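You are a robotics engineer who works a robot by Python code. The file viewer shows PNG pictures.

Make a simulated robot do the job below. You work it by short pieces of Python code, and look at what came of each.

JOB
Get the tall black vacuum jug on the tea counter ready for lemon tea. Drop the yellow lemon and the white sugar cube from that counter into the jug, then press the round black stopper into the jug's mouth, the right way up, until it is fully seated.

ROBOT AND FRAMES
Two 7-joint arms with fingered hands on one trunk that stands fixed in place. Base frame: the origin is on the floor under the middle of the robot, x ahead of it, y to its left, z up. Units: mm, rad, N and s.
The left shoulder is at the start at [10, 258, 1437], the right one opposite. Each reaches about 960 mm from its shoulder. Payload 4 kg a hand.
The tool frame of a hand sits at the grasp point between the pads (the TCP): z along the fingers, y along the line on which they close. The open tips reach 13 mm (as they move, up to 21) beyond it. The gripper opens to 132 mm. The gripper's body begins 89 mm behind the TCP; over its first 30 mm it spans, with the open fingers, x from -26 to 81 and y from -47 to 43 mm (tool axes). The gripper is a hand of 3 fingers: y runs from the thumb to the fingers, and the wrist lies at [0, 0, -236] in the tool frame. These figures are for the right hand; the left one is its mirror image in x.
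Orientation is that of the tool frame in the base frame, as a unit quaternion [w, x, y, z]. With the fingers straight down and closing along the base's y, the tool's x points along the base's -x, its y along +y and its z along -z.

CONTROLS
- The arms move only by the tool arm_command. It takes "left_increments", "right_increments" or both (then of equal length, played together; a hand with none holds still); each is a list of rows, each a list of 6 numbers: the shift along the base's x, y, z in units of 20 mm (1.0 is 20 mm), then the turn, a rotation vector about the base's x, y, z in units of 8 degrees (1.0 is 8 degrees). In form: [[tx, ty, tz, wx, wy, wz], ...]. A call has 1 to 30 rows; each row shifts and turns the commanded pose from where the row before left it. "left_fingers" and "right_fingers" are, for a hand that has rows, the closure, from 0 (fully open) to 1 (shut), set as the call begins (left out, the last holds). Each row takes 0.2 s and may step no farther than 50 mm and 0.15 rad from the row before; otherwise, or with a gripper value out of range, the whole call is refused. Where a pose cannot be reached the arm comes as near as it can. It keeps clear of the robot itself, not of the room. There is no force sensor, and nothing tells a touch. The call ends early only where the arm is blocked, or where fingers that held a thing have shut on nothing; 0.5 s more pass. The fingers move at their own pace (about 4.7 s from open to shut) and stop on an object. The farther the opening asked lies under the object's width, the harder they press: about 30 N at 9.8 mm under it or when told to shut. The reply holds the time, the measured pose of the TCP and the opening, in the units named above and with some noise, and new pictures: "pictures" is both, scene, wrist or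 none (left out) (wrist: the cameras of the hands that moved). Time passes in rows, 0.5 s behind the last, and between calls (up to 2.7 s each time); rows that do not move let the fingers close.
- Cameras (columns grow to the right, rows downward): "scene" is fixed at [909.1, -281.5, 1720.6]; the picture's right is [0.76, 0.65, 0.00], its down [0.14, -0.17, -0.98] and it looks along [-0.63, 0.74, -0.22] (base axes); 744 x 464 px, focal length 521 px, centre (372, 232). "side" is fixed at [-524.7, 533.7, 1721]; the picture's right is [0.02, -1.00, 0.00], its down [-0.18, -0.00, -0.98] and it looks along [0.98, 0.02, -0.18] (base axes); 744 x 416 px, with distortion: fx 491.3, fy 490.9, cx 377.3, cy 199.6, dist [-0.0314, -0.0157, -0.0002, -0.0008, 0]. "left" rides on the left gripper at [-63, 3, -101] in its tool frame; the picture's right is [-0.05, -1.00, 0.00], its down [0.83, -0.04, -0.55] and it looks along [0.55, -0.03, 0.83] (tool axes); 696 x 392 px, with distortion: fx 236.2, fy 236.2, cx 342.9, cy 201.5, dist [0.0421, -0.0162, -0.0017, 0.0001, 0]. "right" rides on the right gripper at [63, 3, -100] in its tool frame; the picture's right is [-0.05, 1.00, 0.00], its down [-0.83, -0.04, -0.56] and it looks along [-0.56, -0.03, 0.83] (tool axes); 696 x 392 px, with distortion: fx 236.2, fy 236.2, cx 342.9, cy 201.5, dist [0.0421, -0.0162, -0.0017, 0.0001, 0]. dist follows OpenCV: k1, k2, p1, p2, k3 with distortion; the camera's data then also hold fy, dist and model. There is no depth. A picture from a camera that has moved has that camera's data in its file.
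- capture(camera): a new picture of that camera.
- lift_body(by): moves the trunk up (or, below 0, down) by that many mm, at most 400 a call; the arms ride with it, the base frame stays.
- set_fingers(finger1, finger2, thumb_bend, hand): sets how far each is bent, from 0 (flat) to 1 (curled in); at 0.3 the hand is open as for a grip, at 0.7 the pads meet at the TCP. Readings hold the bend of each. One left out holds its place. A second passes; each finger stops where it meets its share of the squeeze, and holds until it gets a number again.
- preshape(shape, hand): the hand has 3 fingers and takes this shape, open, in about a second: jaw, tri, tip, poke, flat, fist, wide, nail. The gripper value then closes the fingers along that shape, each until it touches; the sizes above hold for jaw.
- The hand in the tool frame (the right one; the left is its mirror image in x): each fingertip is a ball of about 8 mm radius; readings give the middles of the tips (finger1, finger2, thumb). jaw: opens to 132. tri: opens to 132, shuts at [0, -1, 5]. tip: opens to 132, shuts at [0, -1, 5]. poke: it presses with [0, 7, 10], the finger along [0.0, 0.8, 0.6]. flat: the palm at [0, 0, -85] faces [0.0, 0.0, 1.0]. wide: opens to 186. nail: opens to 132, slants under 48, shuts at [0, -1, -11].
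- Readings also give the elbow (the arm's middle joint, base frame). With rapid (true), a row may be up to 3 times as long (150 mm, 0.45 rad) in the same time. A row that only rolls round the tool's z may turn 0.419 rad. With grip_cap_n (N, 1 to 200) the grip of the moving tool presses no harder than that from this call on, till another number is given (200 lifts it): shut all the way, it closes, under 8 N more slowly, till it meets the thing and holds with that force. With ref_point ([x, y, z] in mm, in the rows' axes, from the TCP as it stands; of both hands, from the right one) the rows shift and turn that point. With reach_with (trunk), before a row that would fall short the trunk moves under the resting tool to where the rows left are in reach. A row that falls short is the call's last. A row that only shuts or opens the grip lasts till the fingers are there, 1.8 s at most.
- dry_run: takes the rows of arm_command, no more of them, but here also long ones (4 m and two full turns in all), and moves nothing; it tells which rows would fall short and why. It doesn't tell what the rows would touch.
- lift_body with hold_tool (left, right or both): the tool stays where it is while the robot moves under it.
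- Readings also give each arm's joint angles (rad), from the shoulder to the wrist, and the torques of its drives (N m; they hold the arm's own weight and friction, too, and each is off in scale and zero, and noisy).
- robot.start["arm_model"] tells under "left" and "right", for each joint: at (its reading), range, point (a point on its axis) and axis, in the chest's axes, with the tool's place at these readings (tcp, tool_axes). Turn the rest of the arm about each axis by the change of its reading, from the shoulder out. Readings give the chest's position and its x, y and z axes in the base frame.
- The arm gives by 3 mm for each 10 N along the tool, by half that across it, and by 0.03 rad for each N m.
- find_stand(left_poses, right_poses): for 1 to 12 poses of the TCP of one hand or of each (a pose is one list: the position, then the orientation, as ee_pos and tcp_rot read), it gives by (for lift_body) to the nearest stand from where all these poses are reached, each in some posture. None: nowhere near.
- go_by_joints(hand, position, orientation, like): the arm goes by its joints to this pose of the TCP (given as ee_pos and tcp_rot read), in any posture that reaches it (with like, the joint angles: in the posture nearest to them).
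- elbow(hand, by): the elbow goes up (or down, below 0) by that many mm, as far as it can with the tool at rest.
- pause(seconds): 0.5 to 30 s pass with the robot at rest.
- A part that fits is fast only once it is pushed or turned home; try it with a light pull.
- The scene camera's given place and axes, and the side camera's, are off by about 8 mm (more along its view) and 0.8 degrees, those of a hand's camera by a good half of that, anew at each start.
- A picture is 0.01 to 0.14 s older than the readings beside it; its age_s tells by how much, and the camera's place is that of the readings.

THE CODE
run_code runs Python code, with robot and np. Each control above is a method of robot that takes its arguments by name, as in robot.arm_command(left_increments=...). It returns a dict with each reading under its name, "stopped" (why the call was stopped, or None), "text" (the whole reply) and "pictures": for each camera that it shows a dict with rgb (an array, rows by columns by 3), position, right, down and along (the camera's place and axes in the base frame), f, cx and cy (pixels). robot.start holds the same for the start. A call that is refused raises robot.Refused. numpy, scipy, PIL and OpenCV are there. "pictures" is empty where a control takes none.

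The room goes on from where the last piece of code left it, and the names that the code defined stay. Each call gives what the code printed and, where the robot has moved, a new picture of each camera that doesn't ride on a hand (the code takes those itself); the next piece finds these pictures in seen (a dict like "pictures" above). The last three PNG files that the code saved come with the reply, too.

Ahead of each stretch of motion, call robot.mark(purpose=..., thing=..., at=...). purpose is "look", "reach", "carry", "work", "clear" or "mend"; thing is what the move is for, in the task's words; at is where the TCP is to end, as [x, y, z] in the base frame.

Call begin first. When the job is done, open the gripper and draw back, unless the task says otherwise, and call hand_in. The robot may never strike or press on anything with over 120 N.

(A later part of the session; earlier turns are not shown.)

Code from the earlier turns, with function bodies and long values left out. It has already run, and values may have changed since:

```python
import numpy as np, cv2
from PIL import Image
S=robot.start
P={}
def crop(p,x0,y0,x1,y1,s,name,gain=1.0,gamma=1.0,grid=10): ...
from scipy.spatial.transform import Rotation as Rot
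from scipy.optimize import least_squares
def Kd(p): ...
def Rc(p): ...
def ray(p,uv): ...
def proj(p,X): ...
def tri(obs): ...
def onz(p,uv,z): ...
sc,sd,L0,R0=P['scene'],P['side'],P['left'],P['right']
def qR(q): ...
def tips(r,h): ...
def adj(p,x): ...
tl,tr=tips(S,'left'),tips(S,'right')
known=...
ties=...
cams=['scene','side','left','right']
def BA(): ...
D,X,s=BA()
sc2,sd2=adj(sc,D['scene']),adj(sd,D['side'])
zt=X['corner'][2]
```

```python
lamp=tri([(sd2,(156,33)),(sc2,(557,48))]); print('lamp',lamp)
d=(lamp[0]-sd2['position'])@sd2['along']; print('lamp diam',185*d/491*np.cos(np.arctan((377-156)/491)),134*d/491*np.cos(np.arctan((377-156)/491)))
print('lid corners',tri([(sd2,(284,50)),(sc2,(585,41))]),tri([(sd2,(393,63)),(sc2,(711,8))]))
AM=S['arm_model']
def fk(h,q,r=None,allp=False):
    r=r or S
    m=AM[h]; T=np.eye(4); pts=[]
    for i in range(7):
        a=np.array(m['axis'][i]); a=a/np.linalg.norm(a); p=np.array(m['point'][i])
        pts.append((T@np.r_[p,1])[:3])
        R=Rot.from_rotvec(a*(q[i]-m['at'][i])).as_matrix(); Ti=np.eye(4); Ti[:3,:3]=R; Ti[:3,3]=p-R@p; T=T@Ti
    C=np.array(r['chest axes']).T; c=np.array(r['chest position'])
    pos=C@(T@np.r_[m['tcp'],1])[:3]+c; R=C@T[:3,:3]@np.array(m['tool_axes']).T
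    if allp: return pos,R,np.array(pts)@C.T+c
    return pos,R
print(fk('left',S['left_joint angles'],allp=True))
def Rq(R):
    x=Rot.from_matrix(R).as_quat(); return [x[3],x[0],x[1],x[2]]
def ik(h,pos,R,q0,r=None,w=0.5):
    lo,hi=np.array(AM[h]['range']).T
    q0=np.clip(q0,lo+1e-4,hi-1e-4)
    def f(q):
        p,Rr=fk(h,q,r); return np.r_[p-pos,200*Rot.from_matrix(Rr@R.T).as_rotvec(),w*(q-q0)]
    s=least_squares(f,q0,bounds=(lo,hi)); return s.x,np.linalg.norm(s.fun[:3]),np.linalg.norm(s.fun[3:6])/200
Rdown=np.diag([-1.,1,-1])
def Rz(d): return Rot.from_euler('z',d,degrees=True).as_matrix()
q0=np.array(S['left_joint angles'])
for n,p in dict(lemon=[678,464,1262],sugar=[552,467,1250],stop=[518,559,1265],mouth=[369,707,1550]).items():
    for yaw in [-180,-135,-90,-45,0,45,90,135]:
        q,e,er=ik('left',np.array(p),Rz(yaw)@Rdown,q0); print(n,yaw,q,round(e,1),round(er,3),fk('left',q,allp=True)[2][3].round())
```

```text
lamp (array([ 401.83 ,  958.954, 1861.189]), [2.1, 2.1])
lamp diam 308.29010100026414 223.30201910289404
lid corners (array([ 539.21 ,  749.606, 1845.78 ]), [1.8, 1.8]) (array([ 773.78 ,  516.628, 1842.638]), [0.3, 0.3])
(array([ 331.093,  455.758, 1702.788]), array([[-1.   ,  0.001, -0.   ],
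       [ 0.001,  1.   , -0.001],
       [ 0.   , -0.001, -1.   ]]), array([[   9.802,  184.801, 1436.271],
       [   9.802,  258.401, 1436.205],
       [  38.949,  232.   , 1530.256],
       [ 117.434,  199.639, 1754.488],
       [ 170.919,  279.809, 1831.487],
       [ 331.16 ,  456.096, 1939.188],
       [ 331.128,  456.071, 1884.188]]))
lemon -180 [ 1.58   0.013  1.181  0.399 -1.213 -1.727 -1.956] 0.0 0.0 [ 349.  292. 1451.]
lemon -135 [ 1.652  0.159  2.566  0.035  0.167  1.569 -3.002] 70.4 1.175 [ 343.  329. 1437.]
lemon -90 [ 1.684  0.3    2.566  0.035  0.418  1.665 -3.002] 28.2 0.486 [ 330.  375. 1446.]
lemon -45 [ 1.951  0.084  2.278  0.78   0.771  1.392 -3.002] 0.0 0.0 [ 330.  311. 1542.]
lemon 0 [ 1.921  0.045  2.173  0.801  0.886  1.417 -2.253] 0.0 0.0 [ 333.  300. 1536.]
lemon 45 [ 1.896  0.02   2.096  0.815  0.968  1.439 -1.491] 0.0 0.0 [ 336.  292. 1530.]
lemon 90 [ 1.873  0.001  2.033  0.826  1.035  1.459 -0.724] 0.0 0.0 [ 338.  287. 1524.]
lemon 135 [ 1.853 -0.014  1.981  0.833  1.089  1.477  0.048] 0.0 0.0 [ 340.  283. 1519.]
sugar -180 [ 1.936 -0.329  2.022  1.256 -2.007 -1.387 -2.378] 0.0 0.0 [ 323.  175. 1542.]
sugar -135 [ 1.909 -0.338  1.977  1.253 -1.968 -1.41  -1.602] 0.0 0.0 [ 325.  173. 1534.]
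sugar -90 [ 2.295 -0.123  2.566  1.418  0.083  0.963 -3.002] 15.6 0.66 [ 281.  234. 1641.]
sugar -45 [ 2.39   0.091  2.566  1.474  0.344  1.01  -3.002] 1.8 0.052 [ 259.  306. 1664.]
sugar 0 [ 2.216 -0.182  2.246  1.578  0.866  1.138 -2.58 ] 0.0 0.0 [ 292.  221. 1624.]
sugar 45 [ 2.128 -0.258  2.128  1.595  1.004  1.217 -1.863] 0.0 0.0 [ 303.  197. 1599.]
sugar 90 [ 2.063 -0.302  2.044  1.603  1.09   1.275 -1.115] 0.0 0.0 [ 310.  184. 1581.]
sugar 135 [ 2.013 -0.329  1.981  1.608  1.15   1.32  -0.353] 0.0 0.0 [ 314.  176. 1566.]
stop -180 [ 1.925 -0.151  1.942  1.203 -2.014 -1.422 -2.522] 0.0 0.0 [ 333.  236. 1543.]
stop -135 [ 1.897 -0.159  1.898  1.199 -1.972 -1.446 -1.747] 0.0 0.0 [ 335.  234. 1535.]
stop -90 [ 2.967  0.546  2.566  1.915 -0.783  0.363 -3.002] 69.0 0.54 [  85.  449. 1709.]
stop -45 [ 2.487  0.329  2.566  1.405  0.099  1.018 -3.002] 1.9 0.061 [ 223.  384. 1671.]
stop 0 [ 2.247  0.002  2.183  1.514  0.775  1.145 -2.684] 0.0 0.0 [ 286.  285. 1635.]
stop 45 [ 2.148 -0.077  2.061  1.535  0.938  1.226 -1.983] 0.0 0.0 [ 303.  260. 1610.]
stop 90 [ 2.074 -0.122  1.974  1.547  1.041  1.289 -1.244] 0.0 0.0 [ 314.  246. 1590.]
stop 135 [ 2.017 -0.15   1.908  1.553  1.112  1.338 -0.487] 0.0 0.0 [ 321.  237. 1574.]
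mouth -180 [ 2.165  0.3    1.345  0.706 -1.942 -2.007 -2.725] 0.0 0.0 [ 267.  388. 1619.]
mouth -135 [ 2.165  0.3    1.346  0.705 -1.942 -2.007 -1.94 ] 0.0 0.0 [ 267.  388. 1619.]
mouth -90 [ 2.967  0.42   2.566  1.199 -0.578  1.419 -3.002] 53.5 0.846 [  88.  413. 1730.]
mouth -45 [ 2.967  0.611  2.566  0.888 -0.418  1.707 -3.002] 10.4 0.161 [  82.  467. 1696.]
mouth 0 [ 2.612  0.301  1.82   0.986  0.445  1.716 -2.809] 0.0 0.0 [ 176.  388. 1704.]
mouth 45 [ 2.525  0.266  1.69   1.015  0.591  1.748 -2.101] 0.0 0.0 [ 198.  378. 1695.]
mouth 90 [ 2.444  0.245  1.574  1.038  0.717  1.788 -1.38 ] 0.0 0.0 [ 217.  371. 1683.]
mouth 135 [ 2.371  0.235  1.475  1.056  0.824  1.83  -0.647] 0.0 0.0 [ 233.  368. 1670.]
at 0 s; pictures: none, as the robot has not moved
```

```python
from scipy.spatial.transform import Slerp
from scipy.interpolate import CubicSpline
def Ry(d): return Rot.from_euler('y',d,degrees=True).as_matrix()
def Rx(d): return Rot.from_euler('x',d,degrees=True).as_matrix()
def ori(yaw,tilt=0): return Rz(yaw)@Ry(-tilt)@Rdown   # tilt>0: fingers point toward the camera side
CMD=dict(p=np.array(S['left_ee_pos'],float),R=Rdown.copy())
def smooth_path(pts,rad=60):
    pts=[np.array(p,float) for p in pts]; out=[pts[0]]
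    for i in range(1,len(pts)-1):
        a,b,c=pts[i-1],pts[i],pts[i+1]; la,lc=np.linalg.norm(a-b),np.linalg.norm(c-b)
        r=rad[i-1] if hasattr(rad,'__len__') else rad
        A=b+(a-b)/la*min(r,la*.6); C=b+(c-b)/lc*min(r,lc*.4 if i<len(pts)-2 else lc*.8)
        for t in np.linspace(0,1,20): out.append((1-t)**2*A+2*t*(1-t)*b+t*t*C)
    out.append(pts[-1]); out=np.array(out)
    s=np.r_[0,np.cumsum(np.linalg.norm(np.diff(out,axis=0),axis=1))]
    return out,s
def plan(way,R1,n,rad=60,rspan=(0,1),start=None):
    st=start or CMD
    out,s=smooth_path([st['p']]+list(way),rad)
    t=(np.arange(n)+.5)/n; v=np.minimum(1,np.minimum(t,1-t)/0.3); v=np.sin(v*np.pi/2); u=np.r_[0,np.cumsum(v)]; u/=u[-1]
    ps=np.stack([np.interp(u*s[-1],s,out[:,k]) for k in range(3)],1)
    sl=Slerp([0,1],Rot.from_matrix([st['R'],R1])); Rs=sl(np.clip((u-rspan[0])/(rspan[1]-rspan[0]),0,1))
    rows=[list(np.r_[(ps[i+1]-ps[i])/20,np.degrees((Rs[i+1]*Rs[i].inv()).as_rotvec())/8].astype(float)) for i in range(n)]
    rows=[[float(a) for a in r] for r in rows]
    return dict(rows=rows,ps=ps,Rs=Rs.as_matrix())
def chk(pl):
    a=np.array(pl['rows']); print('max step',np.linalg.norm(a[:,:3],axis=1).max()*20,np.radians(np.linalg.norm(a[:,3:],axis=1).max()*8))
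    print(robot.dry_run(left_increments=pl['rows'])['text'])
LOG=[]
def show(r):
    print('stopped',r['stopped'],'t',r['t'])
    for k in ['left_ee_pos','left_tcp_rot','left_opening','left_shape','left_bend','left_fingertips','left_joint angles','left_joint torques','left_elbow','chest position']: print(' ',k,r[k])
    print('  err pos',np.array(r['left_ee_pos'])-CMD['p'],'rot deg',np.degrees(Rot.from_matrix(qR(r['left_tcp_rot'])@CMD['R'].T).as_rotvec()))
def go(pl,fingers=None,extra=0,**kw):
    rows=pl['rows']+[[0.]*6]*extra
    if fingers is not None: kw['left_fingers']=float(fingers)
    r=robot.arm_command(left_increments=rows,**kw)
    CMD['p']=pl['ps'][-1].copy(); CMD['R']=pl['Rs'][-1].copy(); LOG.append(r); show(r); return r
V={}
def snap(name,n=4,cams=('left','scene','side')):
    o={}
    for c in cams:
        rs=[robot.capture(camera=c) for i in range(n)]
        ps=[r['pictures'][c] for r in rs]; p=dict(ps[0])
        p['rgb']=np.mean([q['rgb'] for q in ps],0).round().astype(np.uint8)
        for k in ['position','right','down','along']: p[k]=np.mean([q[k] for q in ps],0)
        o[c]=p; o['r']=rs[-1]; o.setdefault('rs',[]).extend([{k:v for k,v in r.items() if k!='pictures'} for r in rs])
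    V[name]=o; return o
o=snap('start'); print(o['r']['text']); print([r.get('left_ee_pos') for r in o['rs']])
Rl=ori(12,20); lem=X['lemon'].copy()
pre=lem-Rl[:,2]*90
pl=plan([lem-Rl[:,2]*190,pre],Rl,16,rad=90); chk(pl); print(pl['ps'].round())
```

```text
taken
[None, None, None, None, None, None, None, None, None, None, None, None]
max step 38.18852381468807 0.03241746429804557
every row is in reach
left fingertips at the last pose, as now bent (base frame): [[644.0, 532.0, 1350.0], [622.0, 527.0, 1341.0], [664.0, 384.0, 1346.0]]
[[ 334.  458. 1701.]
 [ 338.  457. 1697.]
 [ 352.  457. 1685.]
 [ 372.  457. 1666.]
 [ 398.  456. 1643.]
 [ 426.  455. 1617.]
 [ 454.  455. 1591.]
 [ 482.  454. 1565.]
 [ 510.  454. 1539.]
 [ 538.  453. 1513.]
 [ 565.  452. 1487.]
 [ 591.  452. 1458.]
 [ 612.  453. 1427.]
 [ 629.  455. 1397.]
 [ 640.  457. 1371.]
 [ 646.  458. 1354.]
 [ 648.  458. 1348.]]
at 0 s; pictures: scene, side
```

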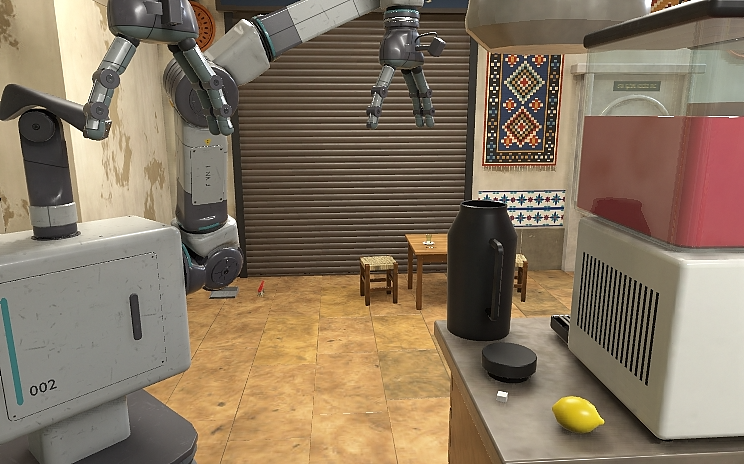

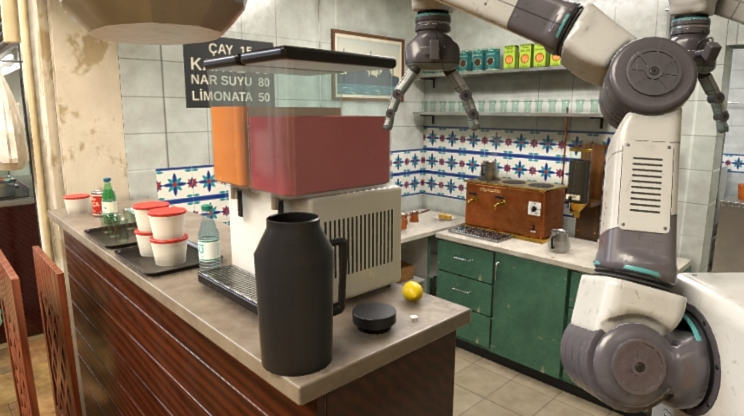

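```python
robot.mark(purpose='reach',thing='yellow lemon',at=[678,465,1263])
r=go(pl,fingers=0.33)
o=snap('prelemon'); o['r']=r
crop(o['left'],0,0,696,392,2,'a.png',gamma=0.8,grid=20)
print(tips(r,'left'))
```

```text
stopped None t 4.2
  left_ee_pos [646.3, 455.9, 1350.5]
  left_tcp_rot [0.171, -0.103, 0.98, 0.02]
  left_opening 87.0
  left_shape jaw
  left_bend [0.43, 0.43, 0.44]
  left_fingertips [[-12.2, 51.6, 5.9], [11.9, 52.0, 6.3], [-0.1, -52.4, 4.0]]
  left_joint angles [2.325, -0.23, 2.255, 1.522, 1.028, 0.998, -2.367]
  left_joint torques [21.72, -1.66, -6.9, -5.77, 0.76, -0.35, 0.03]
  left_elbow [269.8, 203.6, 1652.1]
  chest position [-25.9, 1.7, 1437.0]
  err pos [-1.908 -2.336  2.133] rot deg [0.185 0.224 0.04 ]
[[ 648.717  509.181 1349.291]
 [ 626.586  504.905 1340.745]
 [ 658.645  404.97  1346.563]]
at 4 s; pictures: scene, side, a.png
```

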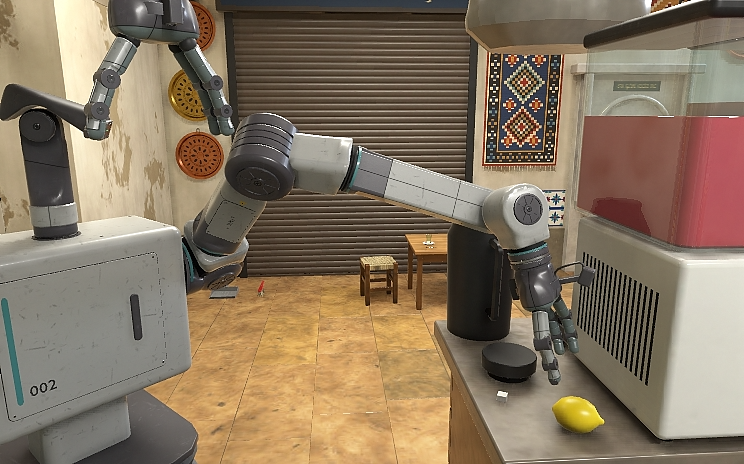

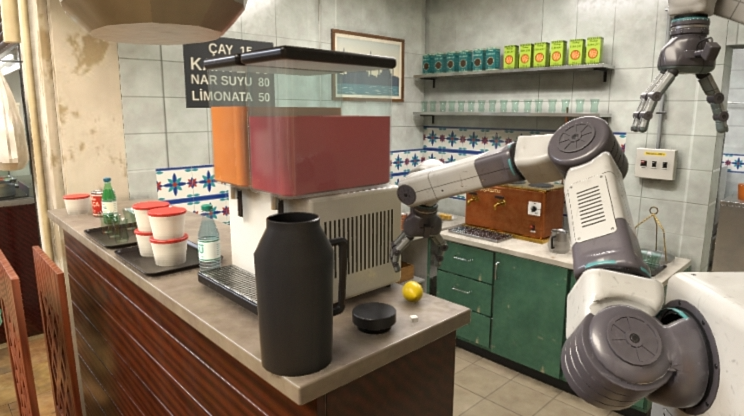

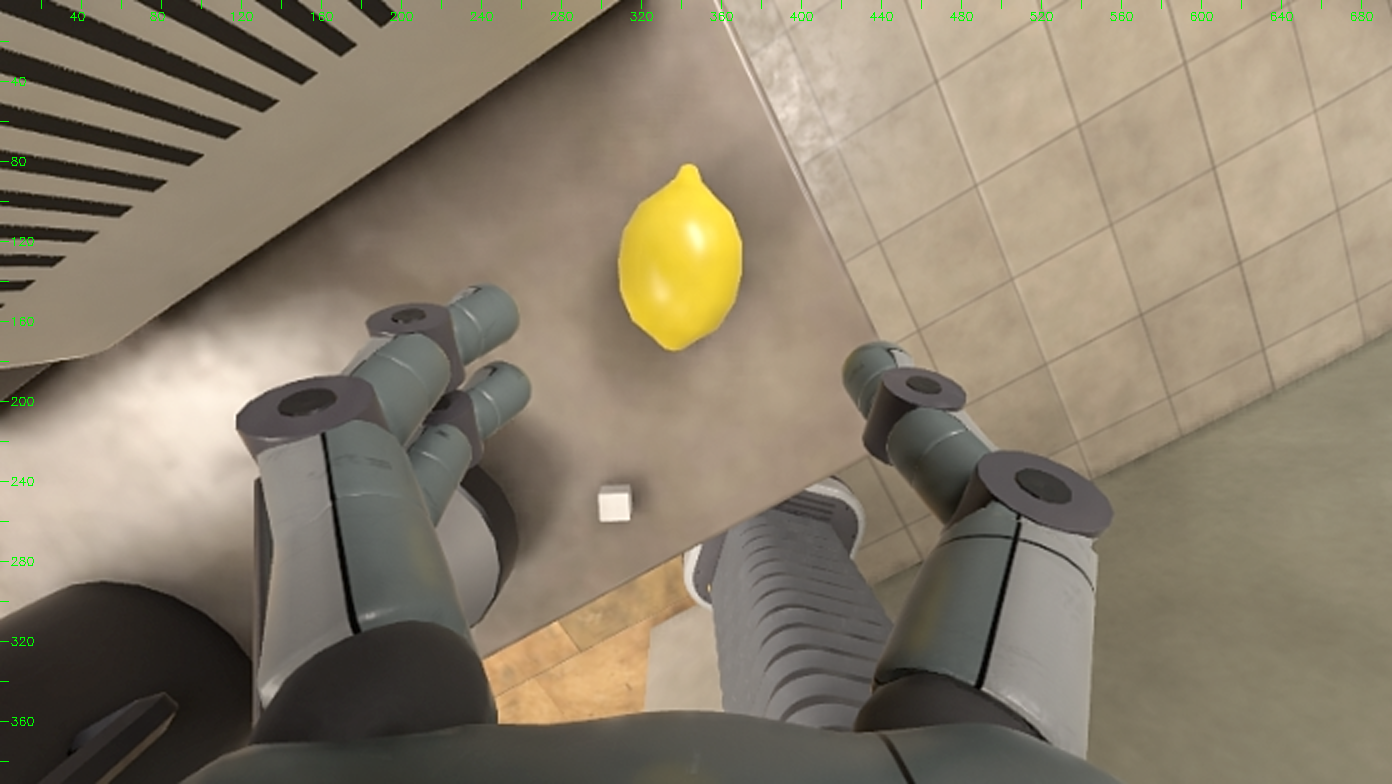

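```python
L1=V['prelemon']['left']; t1=tips(r,'left')
print(proj(L1,t1),proj(sc2,t1),proj(sd2,t1))
print('lemon',onz(L1,(340,130),1262),onz(L1,(344,82),1262),onz(L1,(336.5,174.5),1262),onz(L1,(309,130),1262),onz(L1,(370.5,128),1262))
print('sugar',onz(L1,(307,252.5),1248))
crop(L1,210,70,470,280,5,'a.png')
crop(V['prelemon']['scene'],490,290,610,410,9,'b.png',gamma=0.8)
crop(V['prelemon']['side'],380,210,470,330,9,'c.png',gamma=0.8)
```

```text
[[239.727 163.383]
 [247.857 203.818]
 [445.    195.864]] [[572.751 347.401]
 [557.655 349.194]
 [552.844 375.401]] [[395.195 262.503]
 [397.071 268.594]
 [436.64  262.616]]
lemon [ 680.556  467.049 1262.   ] [ 715.956  473.048 1262.   ] [ 644.219  460.69  1262.   ] [ 673.949  491.75  1262.   ] [ 688.504  443.087 1262.   ]
sugar [ 558.846  469.442 1248.   ]
at 4 s; pictures: a.png, b.png, c.png
```

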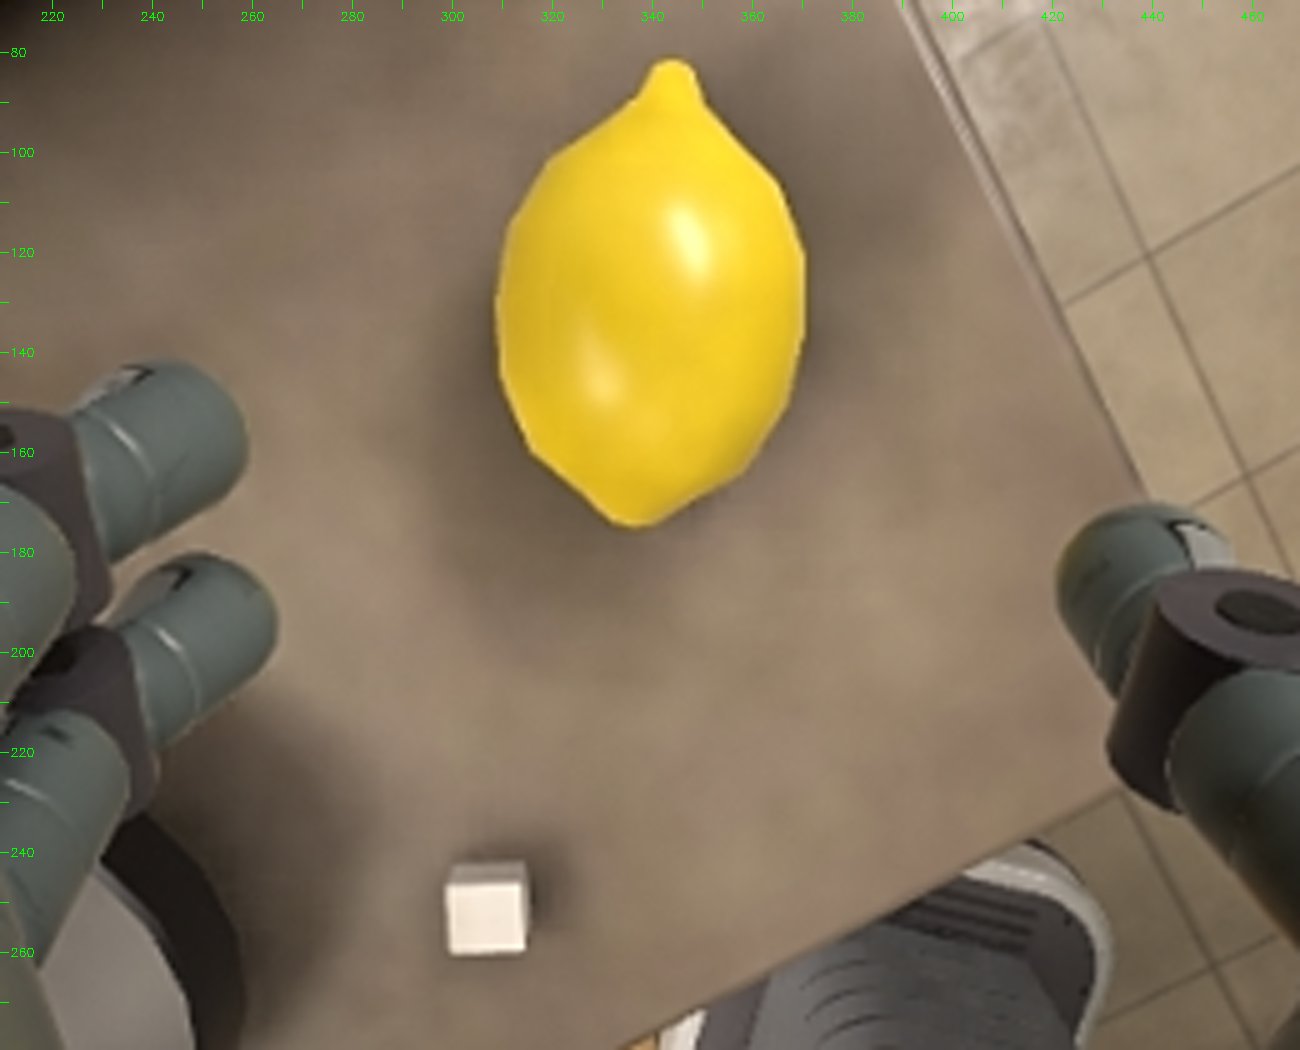

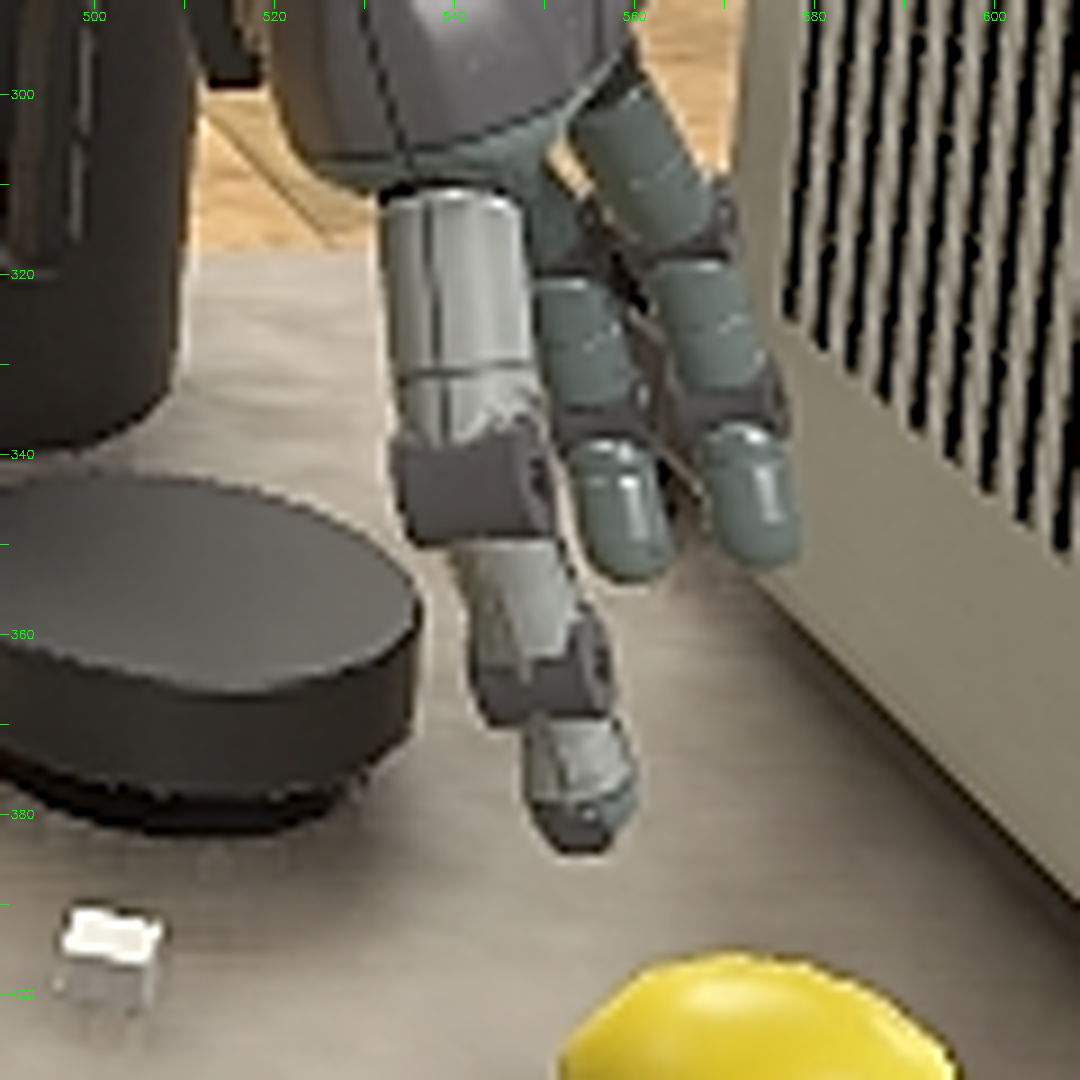

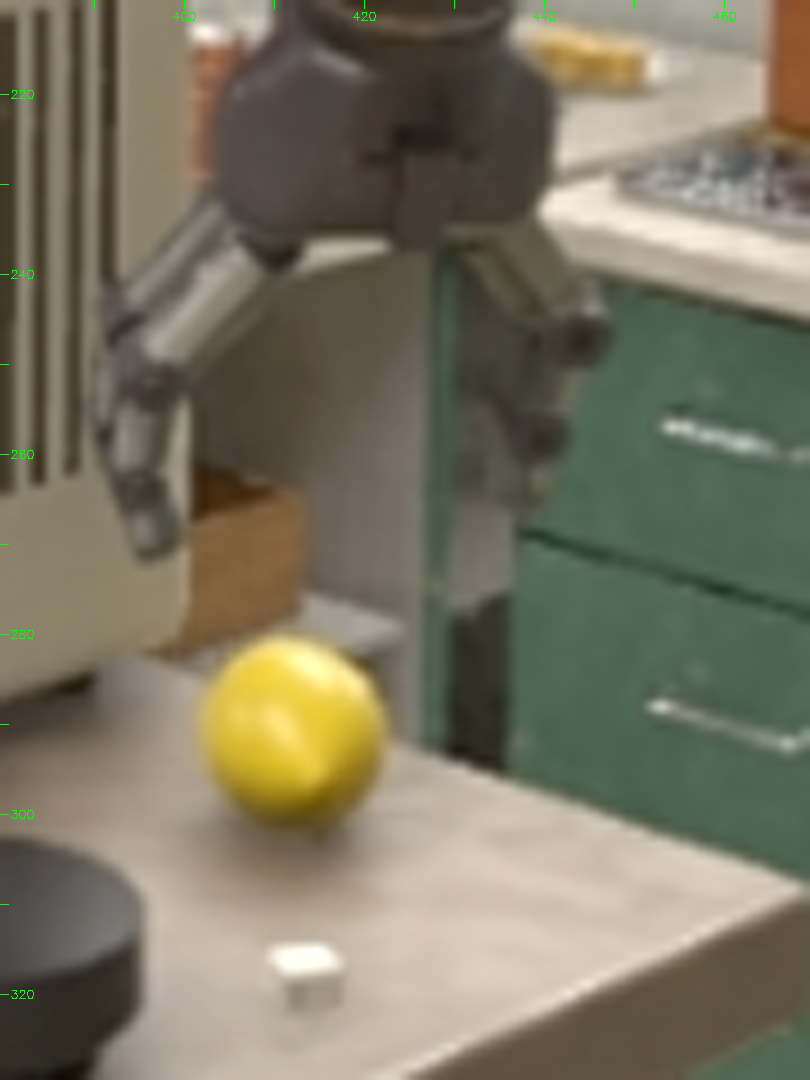

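```python
known+=[('left',L1,t1[0],(242,159)),('left',L1,t1[1],(250,195)),('left',L1,t1[2],(439,188.3)),
('scene',sc,t1[0],(573.5,347.5)),('scene',sc,t1[1],(559.3,349.3)),('scene',sc,t1[2],(554.3,376.5)),
('side',sd,t1[1],(396.7,268.5)),('side',sd,t1[2],(436.3,262.8))]
ties['sugartop']+=[('left',L1,(306.8,253))]
ties['lemon']+=[('left',L1,(340,131))]
ties['lemtip']=[('left',L1,(344,86)),('scene',sc,(601,421))]
D,X,s=BA(); print(D,X,s.cost)
sc2,sd2=adj(sc,D['scene']),adj(sd,D['side']); L1a=adj(L1,D['left'])
print(proj(L1a,t1)); print(proj(adj(L0,D['left']),tl))
zl=X['lemon'][2]
print('lemon',onz(L1a,(340,131),zl),onz(L1a,(344,81.5),zl),onz(L1a,(336.5,174.5),zl),onz(L1a,(309,130),zl),onz(L1a,(370.5,128),zl))
zs=X['sugartop'][2]
cs=np.array([onz(L1a,u,zs) for u in [(298.7,246.3),(314.8,245.5),(314.6,259.8),(299.5,260.3)]]); print(cs, np.linalg.norm(cs-np.roll(cs,1,0),axis=1))
crop(V['start']['left'],150,120,520,240,4,'a.png')
```

```text
{'scene': array([-4.528,  2.519,  2.214, -0.005, -0.007, -0.002]), 'side': array([-1.263,  0.945, -2.56 ,  0.001,  0.   , -0.002]), 'left': array([ 0.165,  3.148, -5.529, -0.007,  0.006,  0.003]), 'right': array([-0., -0.,  0.,  0., -0.,  0.])} {'lemon': array([ 677.076,  464.613, 1264.064]), 'sugartop': array([ 552.358,  467.475, 1249.742]), 'stoptop': array([ 517.257,  559.243, 1276.936]), 'mouth': array([ 369.159,  707.617, 1524.263]), 'corner': array([ 268.772,  686.488, 1235.024]), 'ventTR': array([ 754.891,  517.173, 1465.088]), 'ventBR': array([ 755.687,  517.797, 1319.41 ]), 'lemtip': array([ 711.271,  470.183, 1263.811])} 15.633358338571067
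[[242.227 157.34 ]
 [249.896 196.722]
 [438.697 188.247]]
[[192.723 153.36 ]
 [206.542 194.514]
 [477.23  188.349]]
lemon [ 677.175  464.676 1264.064] [ 714.348  471.001 1264.064] [ 640.857  458.465 1264.064] [ 671.266  490.054 1264.064] [ 686.016  440.413 1264.064]
[[ 558.105  477.146 1249.742]
 [ 562.941  461.497 1249.742]
 [ 547.275  458.06  1249.742]
 [ 542.967  473.032 1249.742]] [15.687 16.379 16.039 15.579]
at 4 s; pictures: a.png
```

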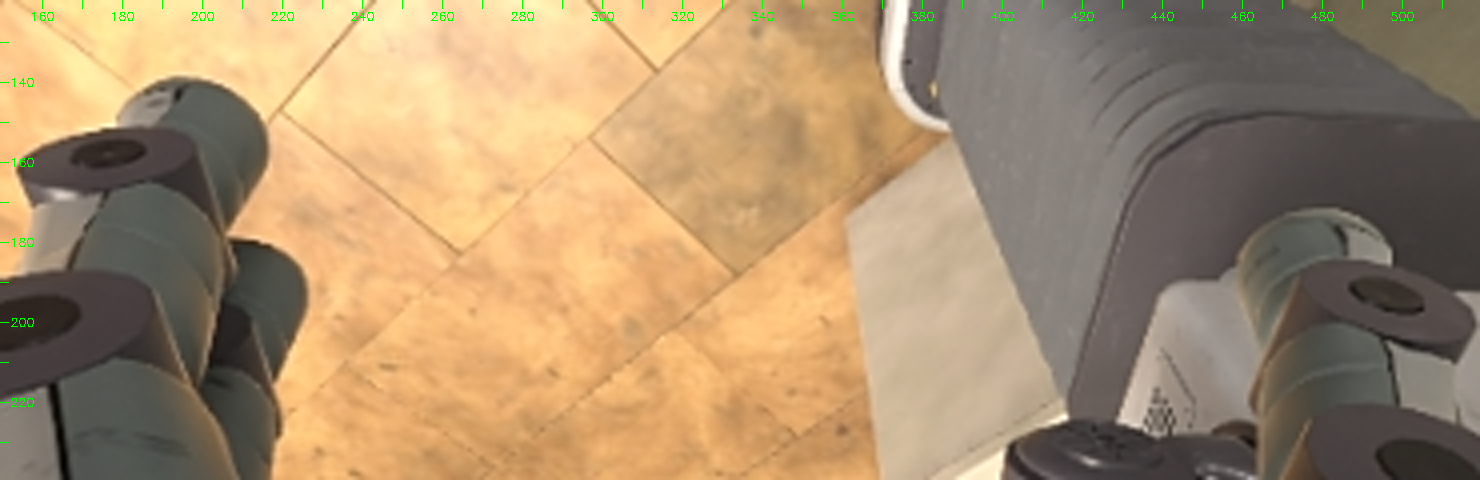

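```python
CMD['p']=np.array(r['left_ee_pos'])
g=np.array([676,464.5,1264.5])
pl=plan([g],ori(11,20),7)
r=go(pl,fingers=0.42)
def hold(n=1): return dict(rows=[[0.]*6]*n,ps=np.array([CMD['p']]),Rs=np.array([CMD['R']]))
r=go(hold(1),fingers=1.0,grip_cap_n=12)
o=snap('lemongrip'); o['r']=r
crop(o['left'],0,0,696,392,2,'a.png',gamma=0.8,grid=20)
crop(o['scene'],490,310,640,450,7,'b.png',gamma=0.8)
print(tips(r,'left'))
```

```text
stopped None t 6.1
  left_ee_pos [675.8, 465.9, 1264.0]
  left_tcp_rot [0.174, -0.095, 0.98, 0.016]
  left_opening 76.1
  left_shape jaw
  left_bend [0.47, 0.47, 0.47]
  left_fingertips [[-11.9, 45.7, 5.1], [12.0, 46.1, 5.4], [-1.0, -47.5, 4.7]]
  left_joint angles [2.178, -0.148, 2.327, 1.449, 1.105, 0.873, -2.419]
  left_joint torques [23.48, -2.03, -6.44, -5.57, 0.91, -0.52, 0.04]
  left_elbow [299.8, 232.4, 1611.7]
  chest position [-25.7, 1.8, 1437.0]
  err pos [-0.2  1.4 -0.5] rot deg [-0.071 -0.143  0.057]
stopped None t 8.4
  left_ee_pos [675.9, 465.8, 1263.5]
  left_tcp_rot [0.174, -0.095, 0.98, 0.016]
  left_opening 42.0
  left_shape jaw
  left_bend [0.59, 0.6, 0.56]
  left_fingertips [[-12.3, 26.5, 4.6], [11.2, 24.9, 4.7], [0.2, -32.0, 4.3]]
  left_joint angles [2.178, -0.148, 2.327, 1.449, 1.105, 0.873, -2.419]
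  left_joint torques [24.23, -1.44, -6.98, -5.76, 0.92, -0.5, 0.03]
  left_elbow [299.8, 232.4, 1611.7]
  chest position [-25.6, 1.8, 1437.0]
  err pos [-0.1  1.3 -1. ] rot deg [-0.071 -0.143  0.057]
[[ 683.706  494.326 1263.368]
 [ 662.394  488.517 1255.191]
 [ 683.306  434.635 1259.448]]
at 8 s; pictures: scene, side, a.png, b.png
```

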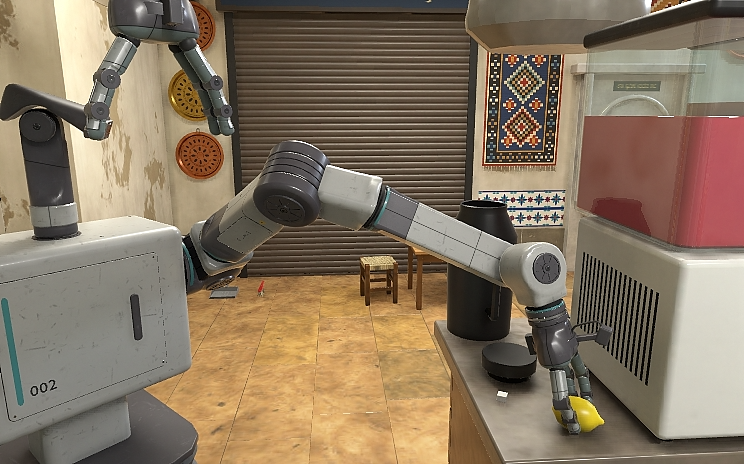

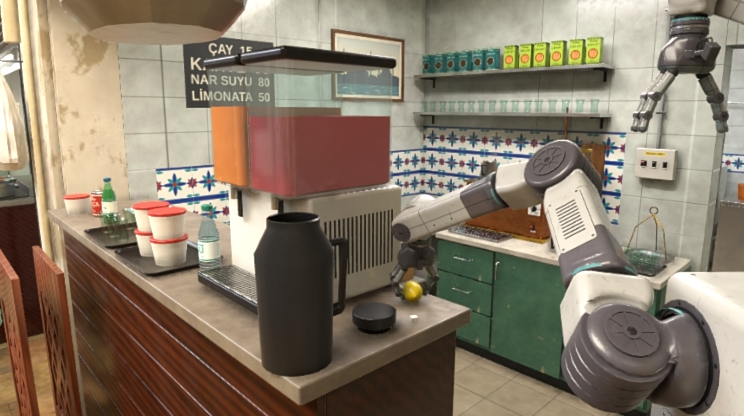

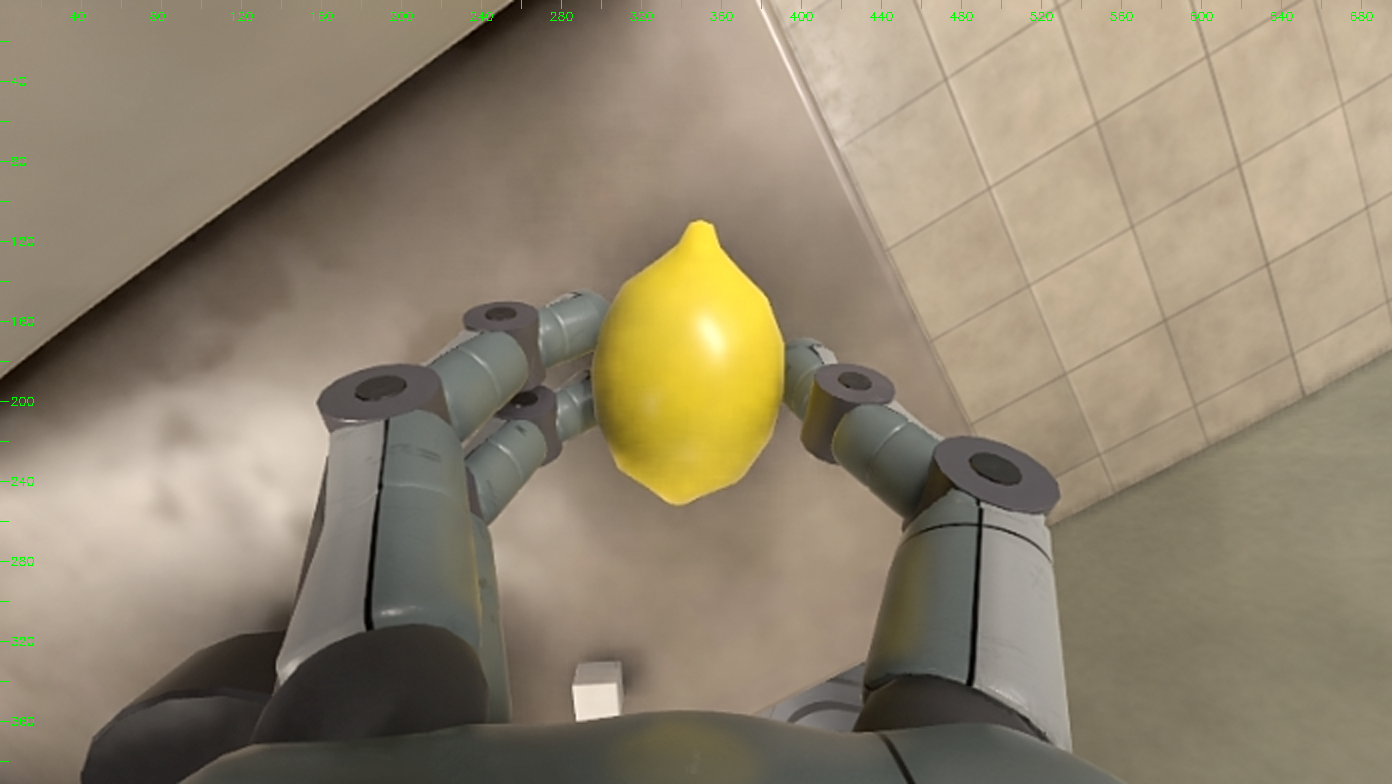

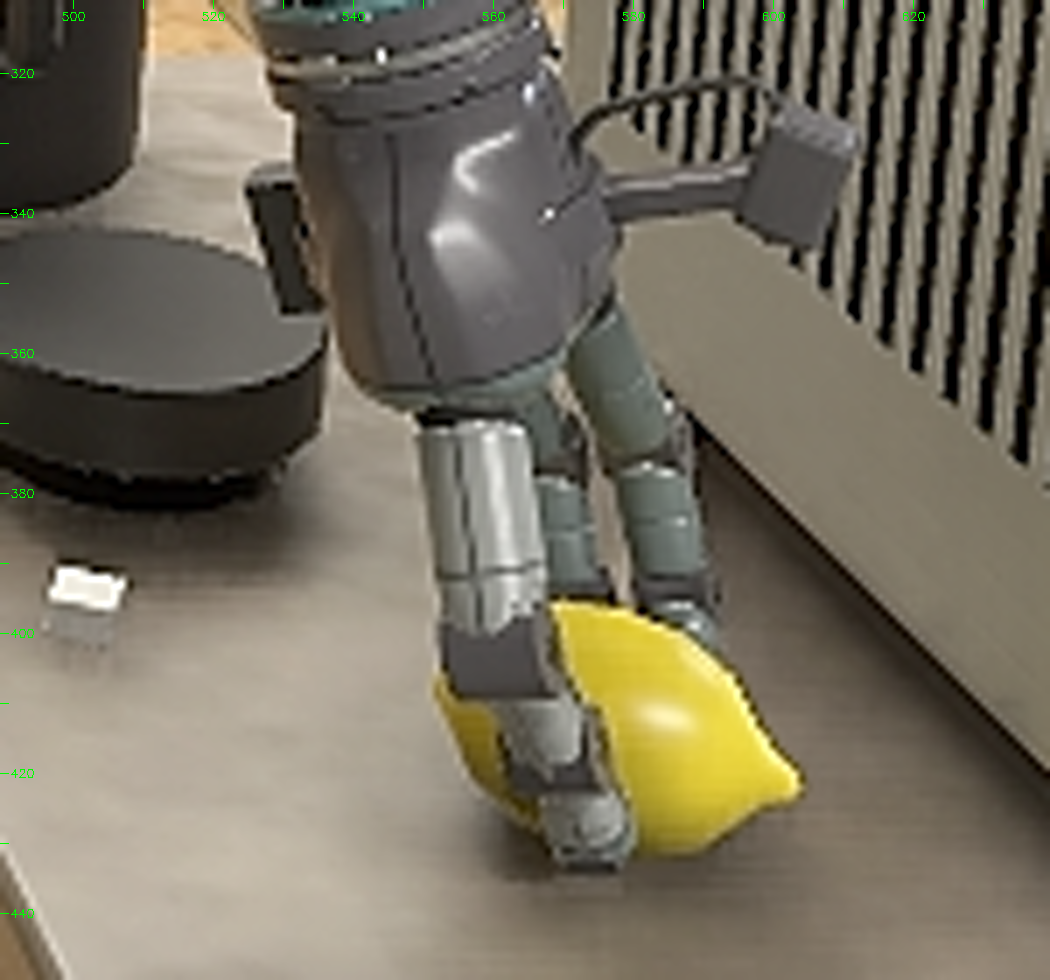

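```python
pl=plan([[630,468,1400],[480,590,1610],[369,707,1578]],ori(40,0),20,rad=[80,90],rspan=(0.1,0.95))
chk(pl); print(pl['ps'].round())
d=robot.dry_run(left_increments=pl['rows'])
if 'every row is in reach' in d['text']:
    robot.mark(purpose='carry',thing='yellow lemon',at=[369,707,1546])
    r=go(pl)
    o=snap('lemonover'); o['r']=r
    crop(o['left'],0,0,696,392,2,'a.png',gamma=0.6,grid=20)
    crop(o['scene'],420,100,560,240,7,'b.png',gamma=0.7)
    crop(o['side'],220,110,370,250,7,'c.png',gamma=0.7)
```

```text
max step 36.67091894743743 0.046026476084867665
every row is in reach
left fingertips at the last pose, as now bent (base frame): [[361.0, 736.0, 1573.0], [344.0, 719.0, 1573.0], [390.0, 683.0, 1574.0]]
[[ 676.  464. 1264.]
 [ 674.  465. 1269.]
 [ 670.  465. 1282.]
 [ 663.  466. 1303.]
 [ 653.  466. 1331.]
 [ 641.  469. 1362.]
 [ 626.  476. 1395.]
 [ 609.  486. 1426.]
 [ 591.  500. 1454.]
 [ 572.  515. 1481.]
 [ 553.  531. 1508.]
 [ 533.  547. 1535.]
 [ 513.  563. 1561.]
 [ 490.  584. 1581.]
 [ 465.  607. 1593.]
 [ 440.  633. 1596.]
 [ 416.  657. 1592.]
 [ 397.  678. 1586.]
 [ 382.  694. 1582.]
 [ 372.  704. 1579.]
 [ 369.  707. 1578.]]
stopped None t 13.5
  left_ee_pos [370.5, 709.0, 1578.3]
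  left_tcp_rot [-0.001, -0.339, 0.941, 0.002]
  left_opening 41.4
  left_shape jaw
  left_bend [0.59, 0.6, 0.56]
  left_fingertips [[-12.3, 26.5, 4.6], [11.2, 24.9, 4.7], [0.2, -32.0, 4.3]]
  left_joint angles [2.548, 0.302, 1.676, 0.897, 0.579, 1.826, -2.162]
  left_joint torques [14.9, -11.72, -4.06, -6.43, 0.7, -0.31, 0.06]
  left_elbow [188.6, 387.8, 1700.0]
  chest position [-26.6, 3.1, 1437.1]
  err pos [1.5 2.  0.3] rot deg [ 0.176  0.186 -0.376]
at 14 s; pictures: scene, side, a.png, b.png, c.png
```

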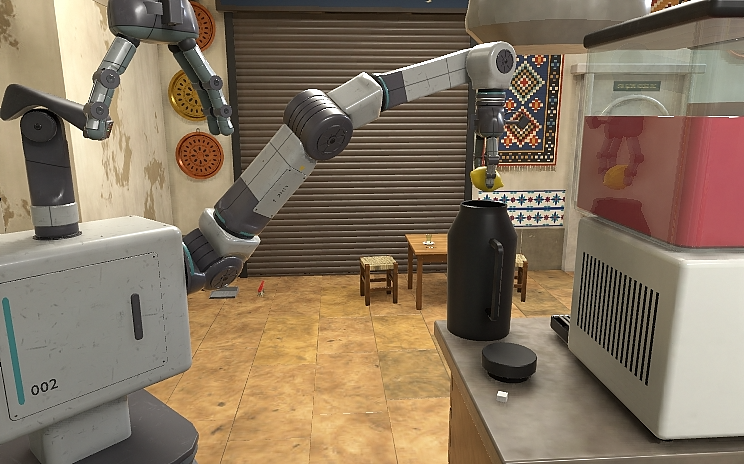

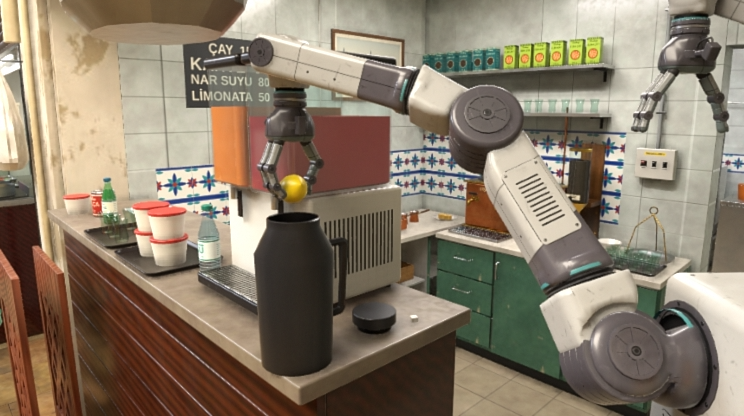

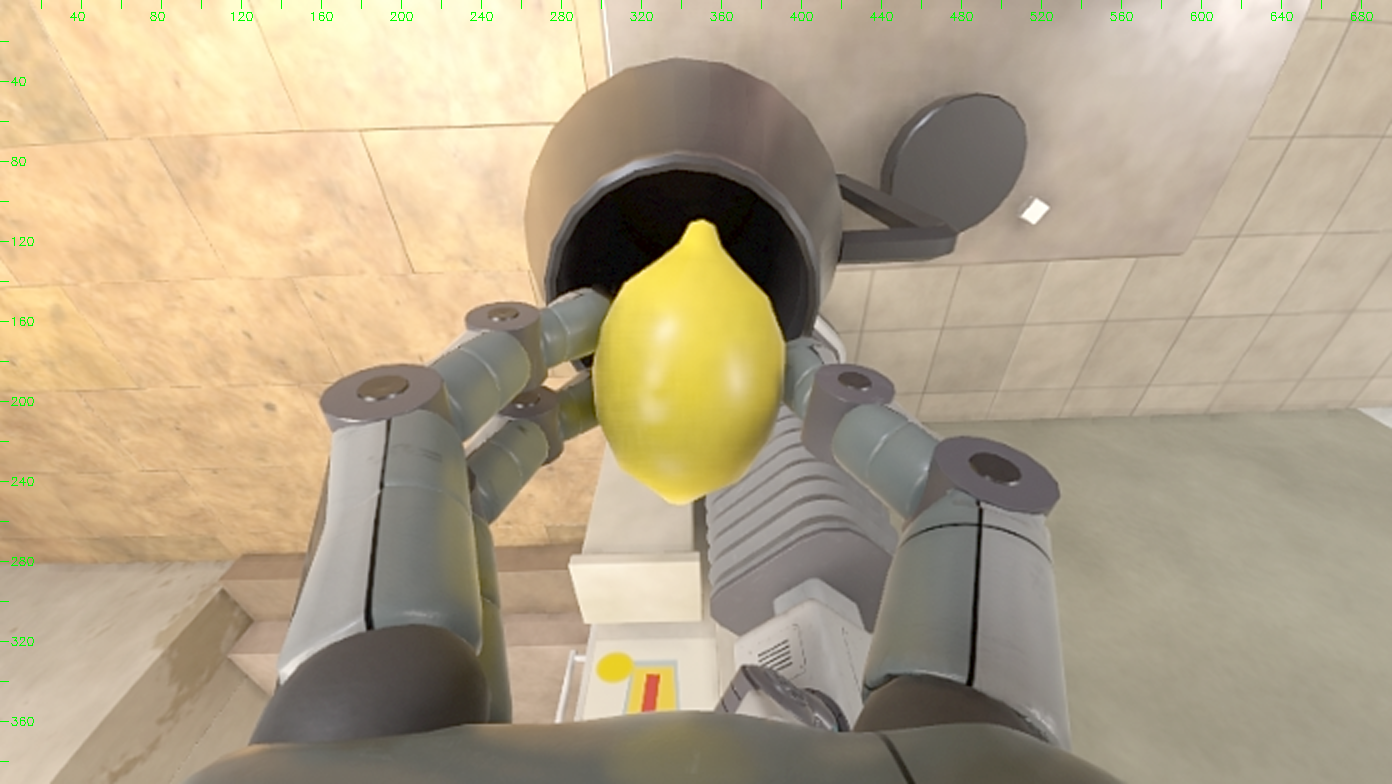

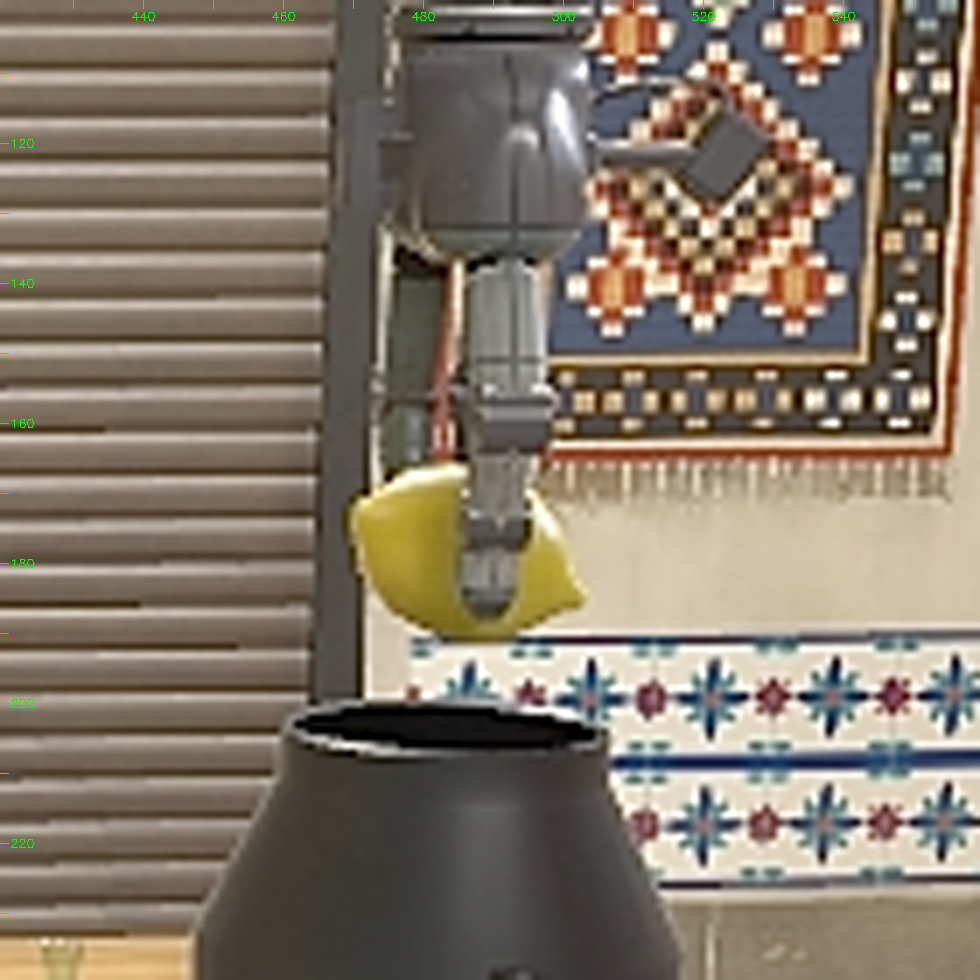

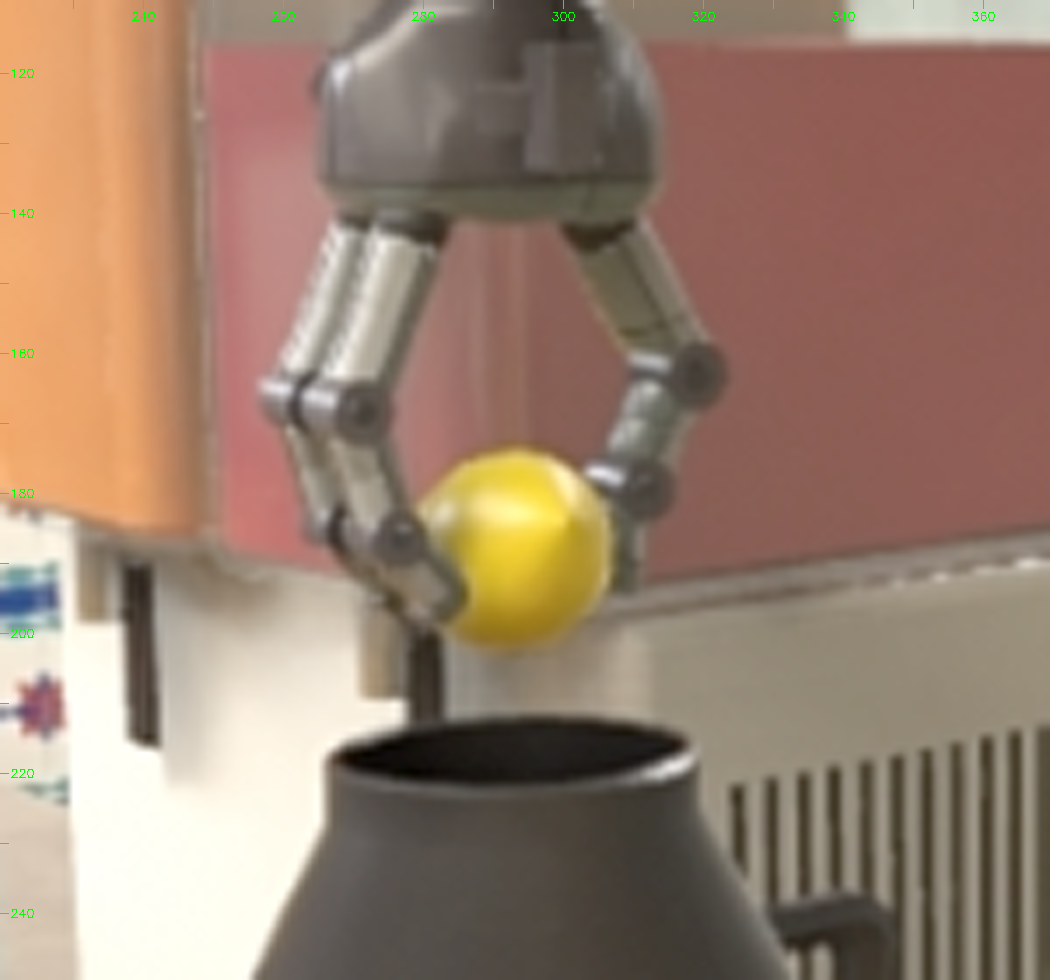

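```python
L2=V['lemongrip']['left'];L3=V['lemonover']['left']; t3=tips(r,'left')
known+=[('scene',sc,t3[2],(489.2,183.7))]
ties['sugartop']+=[('left',L3,(517,105.3))]
ties['corner2']=[('left',L3,(591,126)),('side',sd,(470,309))]
D,X,s=BA(); print(D,X,s.cost)
sc2,sd2=adj(sc,D['scene']),adj(sd,D['side'])
def circ(c,rad,n=72):
    a=np.linspace(0,2*np.pi,n,endpoint=False); return np.array(c)+rad*np.c_[np.cos(a),np.sin(a),0*a]
def over(p,box,s,name,sets,**kw):
    im=crop(p,*box,s,name,**kw)
    for Xs,col in sets:
        for u,v in proj(p,Xs):
            if abs(u)<5000 and abs(v)<5000: cv2.circle(im,(int((u-box[0]+.5)*s),int((v-box[1]+.5)*s)),1,col,-1)
    Image.fromarray(im).save(name)
m=X['mouth']
over(adj(L3,D['left']),(250,20,450,220),5,'a.png',[(circ(m,49),(255,0,0)),(circ(m,44),(0,255,0))],gamma=0.5)
over(adj(V['start']['left'],D['left']),(20,0,270,140),5,'b.png',[(circ(m,49),(255,0,0)),(circ(m,44),(0,255,0))],gamma=0.5)
print(tri([(sc2,(486.5,178.5)),(sd2,(293.3,188))]), tri([(sc2,(502.5,185)),(adj(L3,D['left']),(350,111))]),tri([(sc2,(470,173.5)),(adj(L3,D['left']),(339,250))]))
```

```text
{'scene': array([-3.11 ,  3.191,  1.634, -0.004, -0.009, -0.002]), 'side': array([-0.978,  1.028, -2.377,  0.001,  0.   , -0.002]), 'left': array([-0.342,  3.406, -5.737, -0.005,  0.009,  0.001]), 'right': array([ 0.,  0., -0., -0.,  0.,  0.])} {'lemon': array([ 677.262,  464.527, 1264.212]), 'sugartop': array([ 551.997,  467.056, 1249.335]), 'stoptop': array([ 517.059,  559.049, 1277.086]), 'mouth': array([ 368.712,  707.363, 1524.384]), 'corner': array([ 268.637,  685.833, 1235.133]), 'ventTR': array([ 754.938,  517.082, 1465.126]), 'ventBR': array([ 755.636,  517.688, 1319.533]), 'lemtip': array([ 711.468,  470.202, 1264.037]), 'corner2': array([ 630.351,  321.27 , 1235.317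])} 19.477186779260837
(array([ 373.813,  705.621, 1578.904]), [0.2, 0.2]) (array([ 398.687,  730.062, 1564.664]), [0.3, 0.3]) (array([ 344.025,  687.088, 1589.02 ]), [0.5, 0.5])
at 14 s; pictures: a.png, b.png
```

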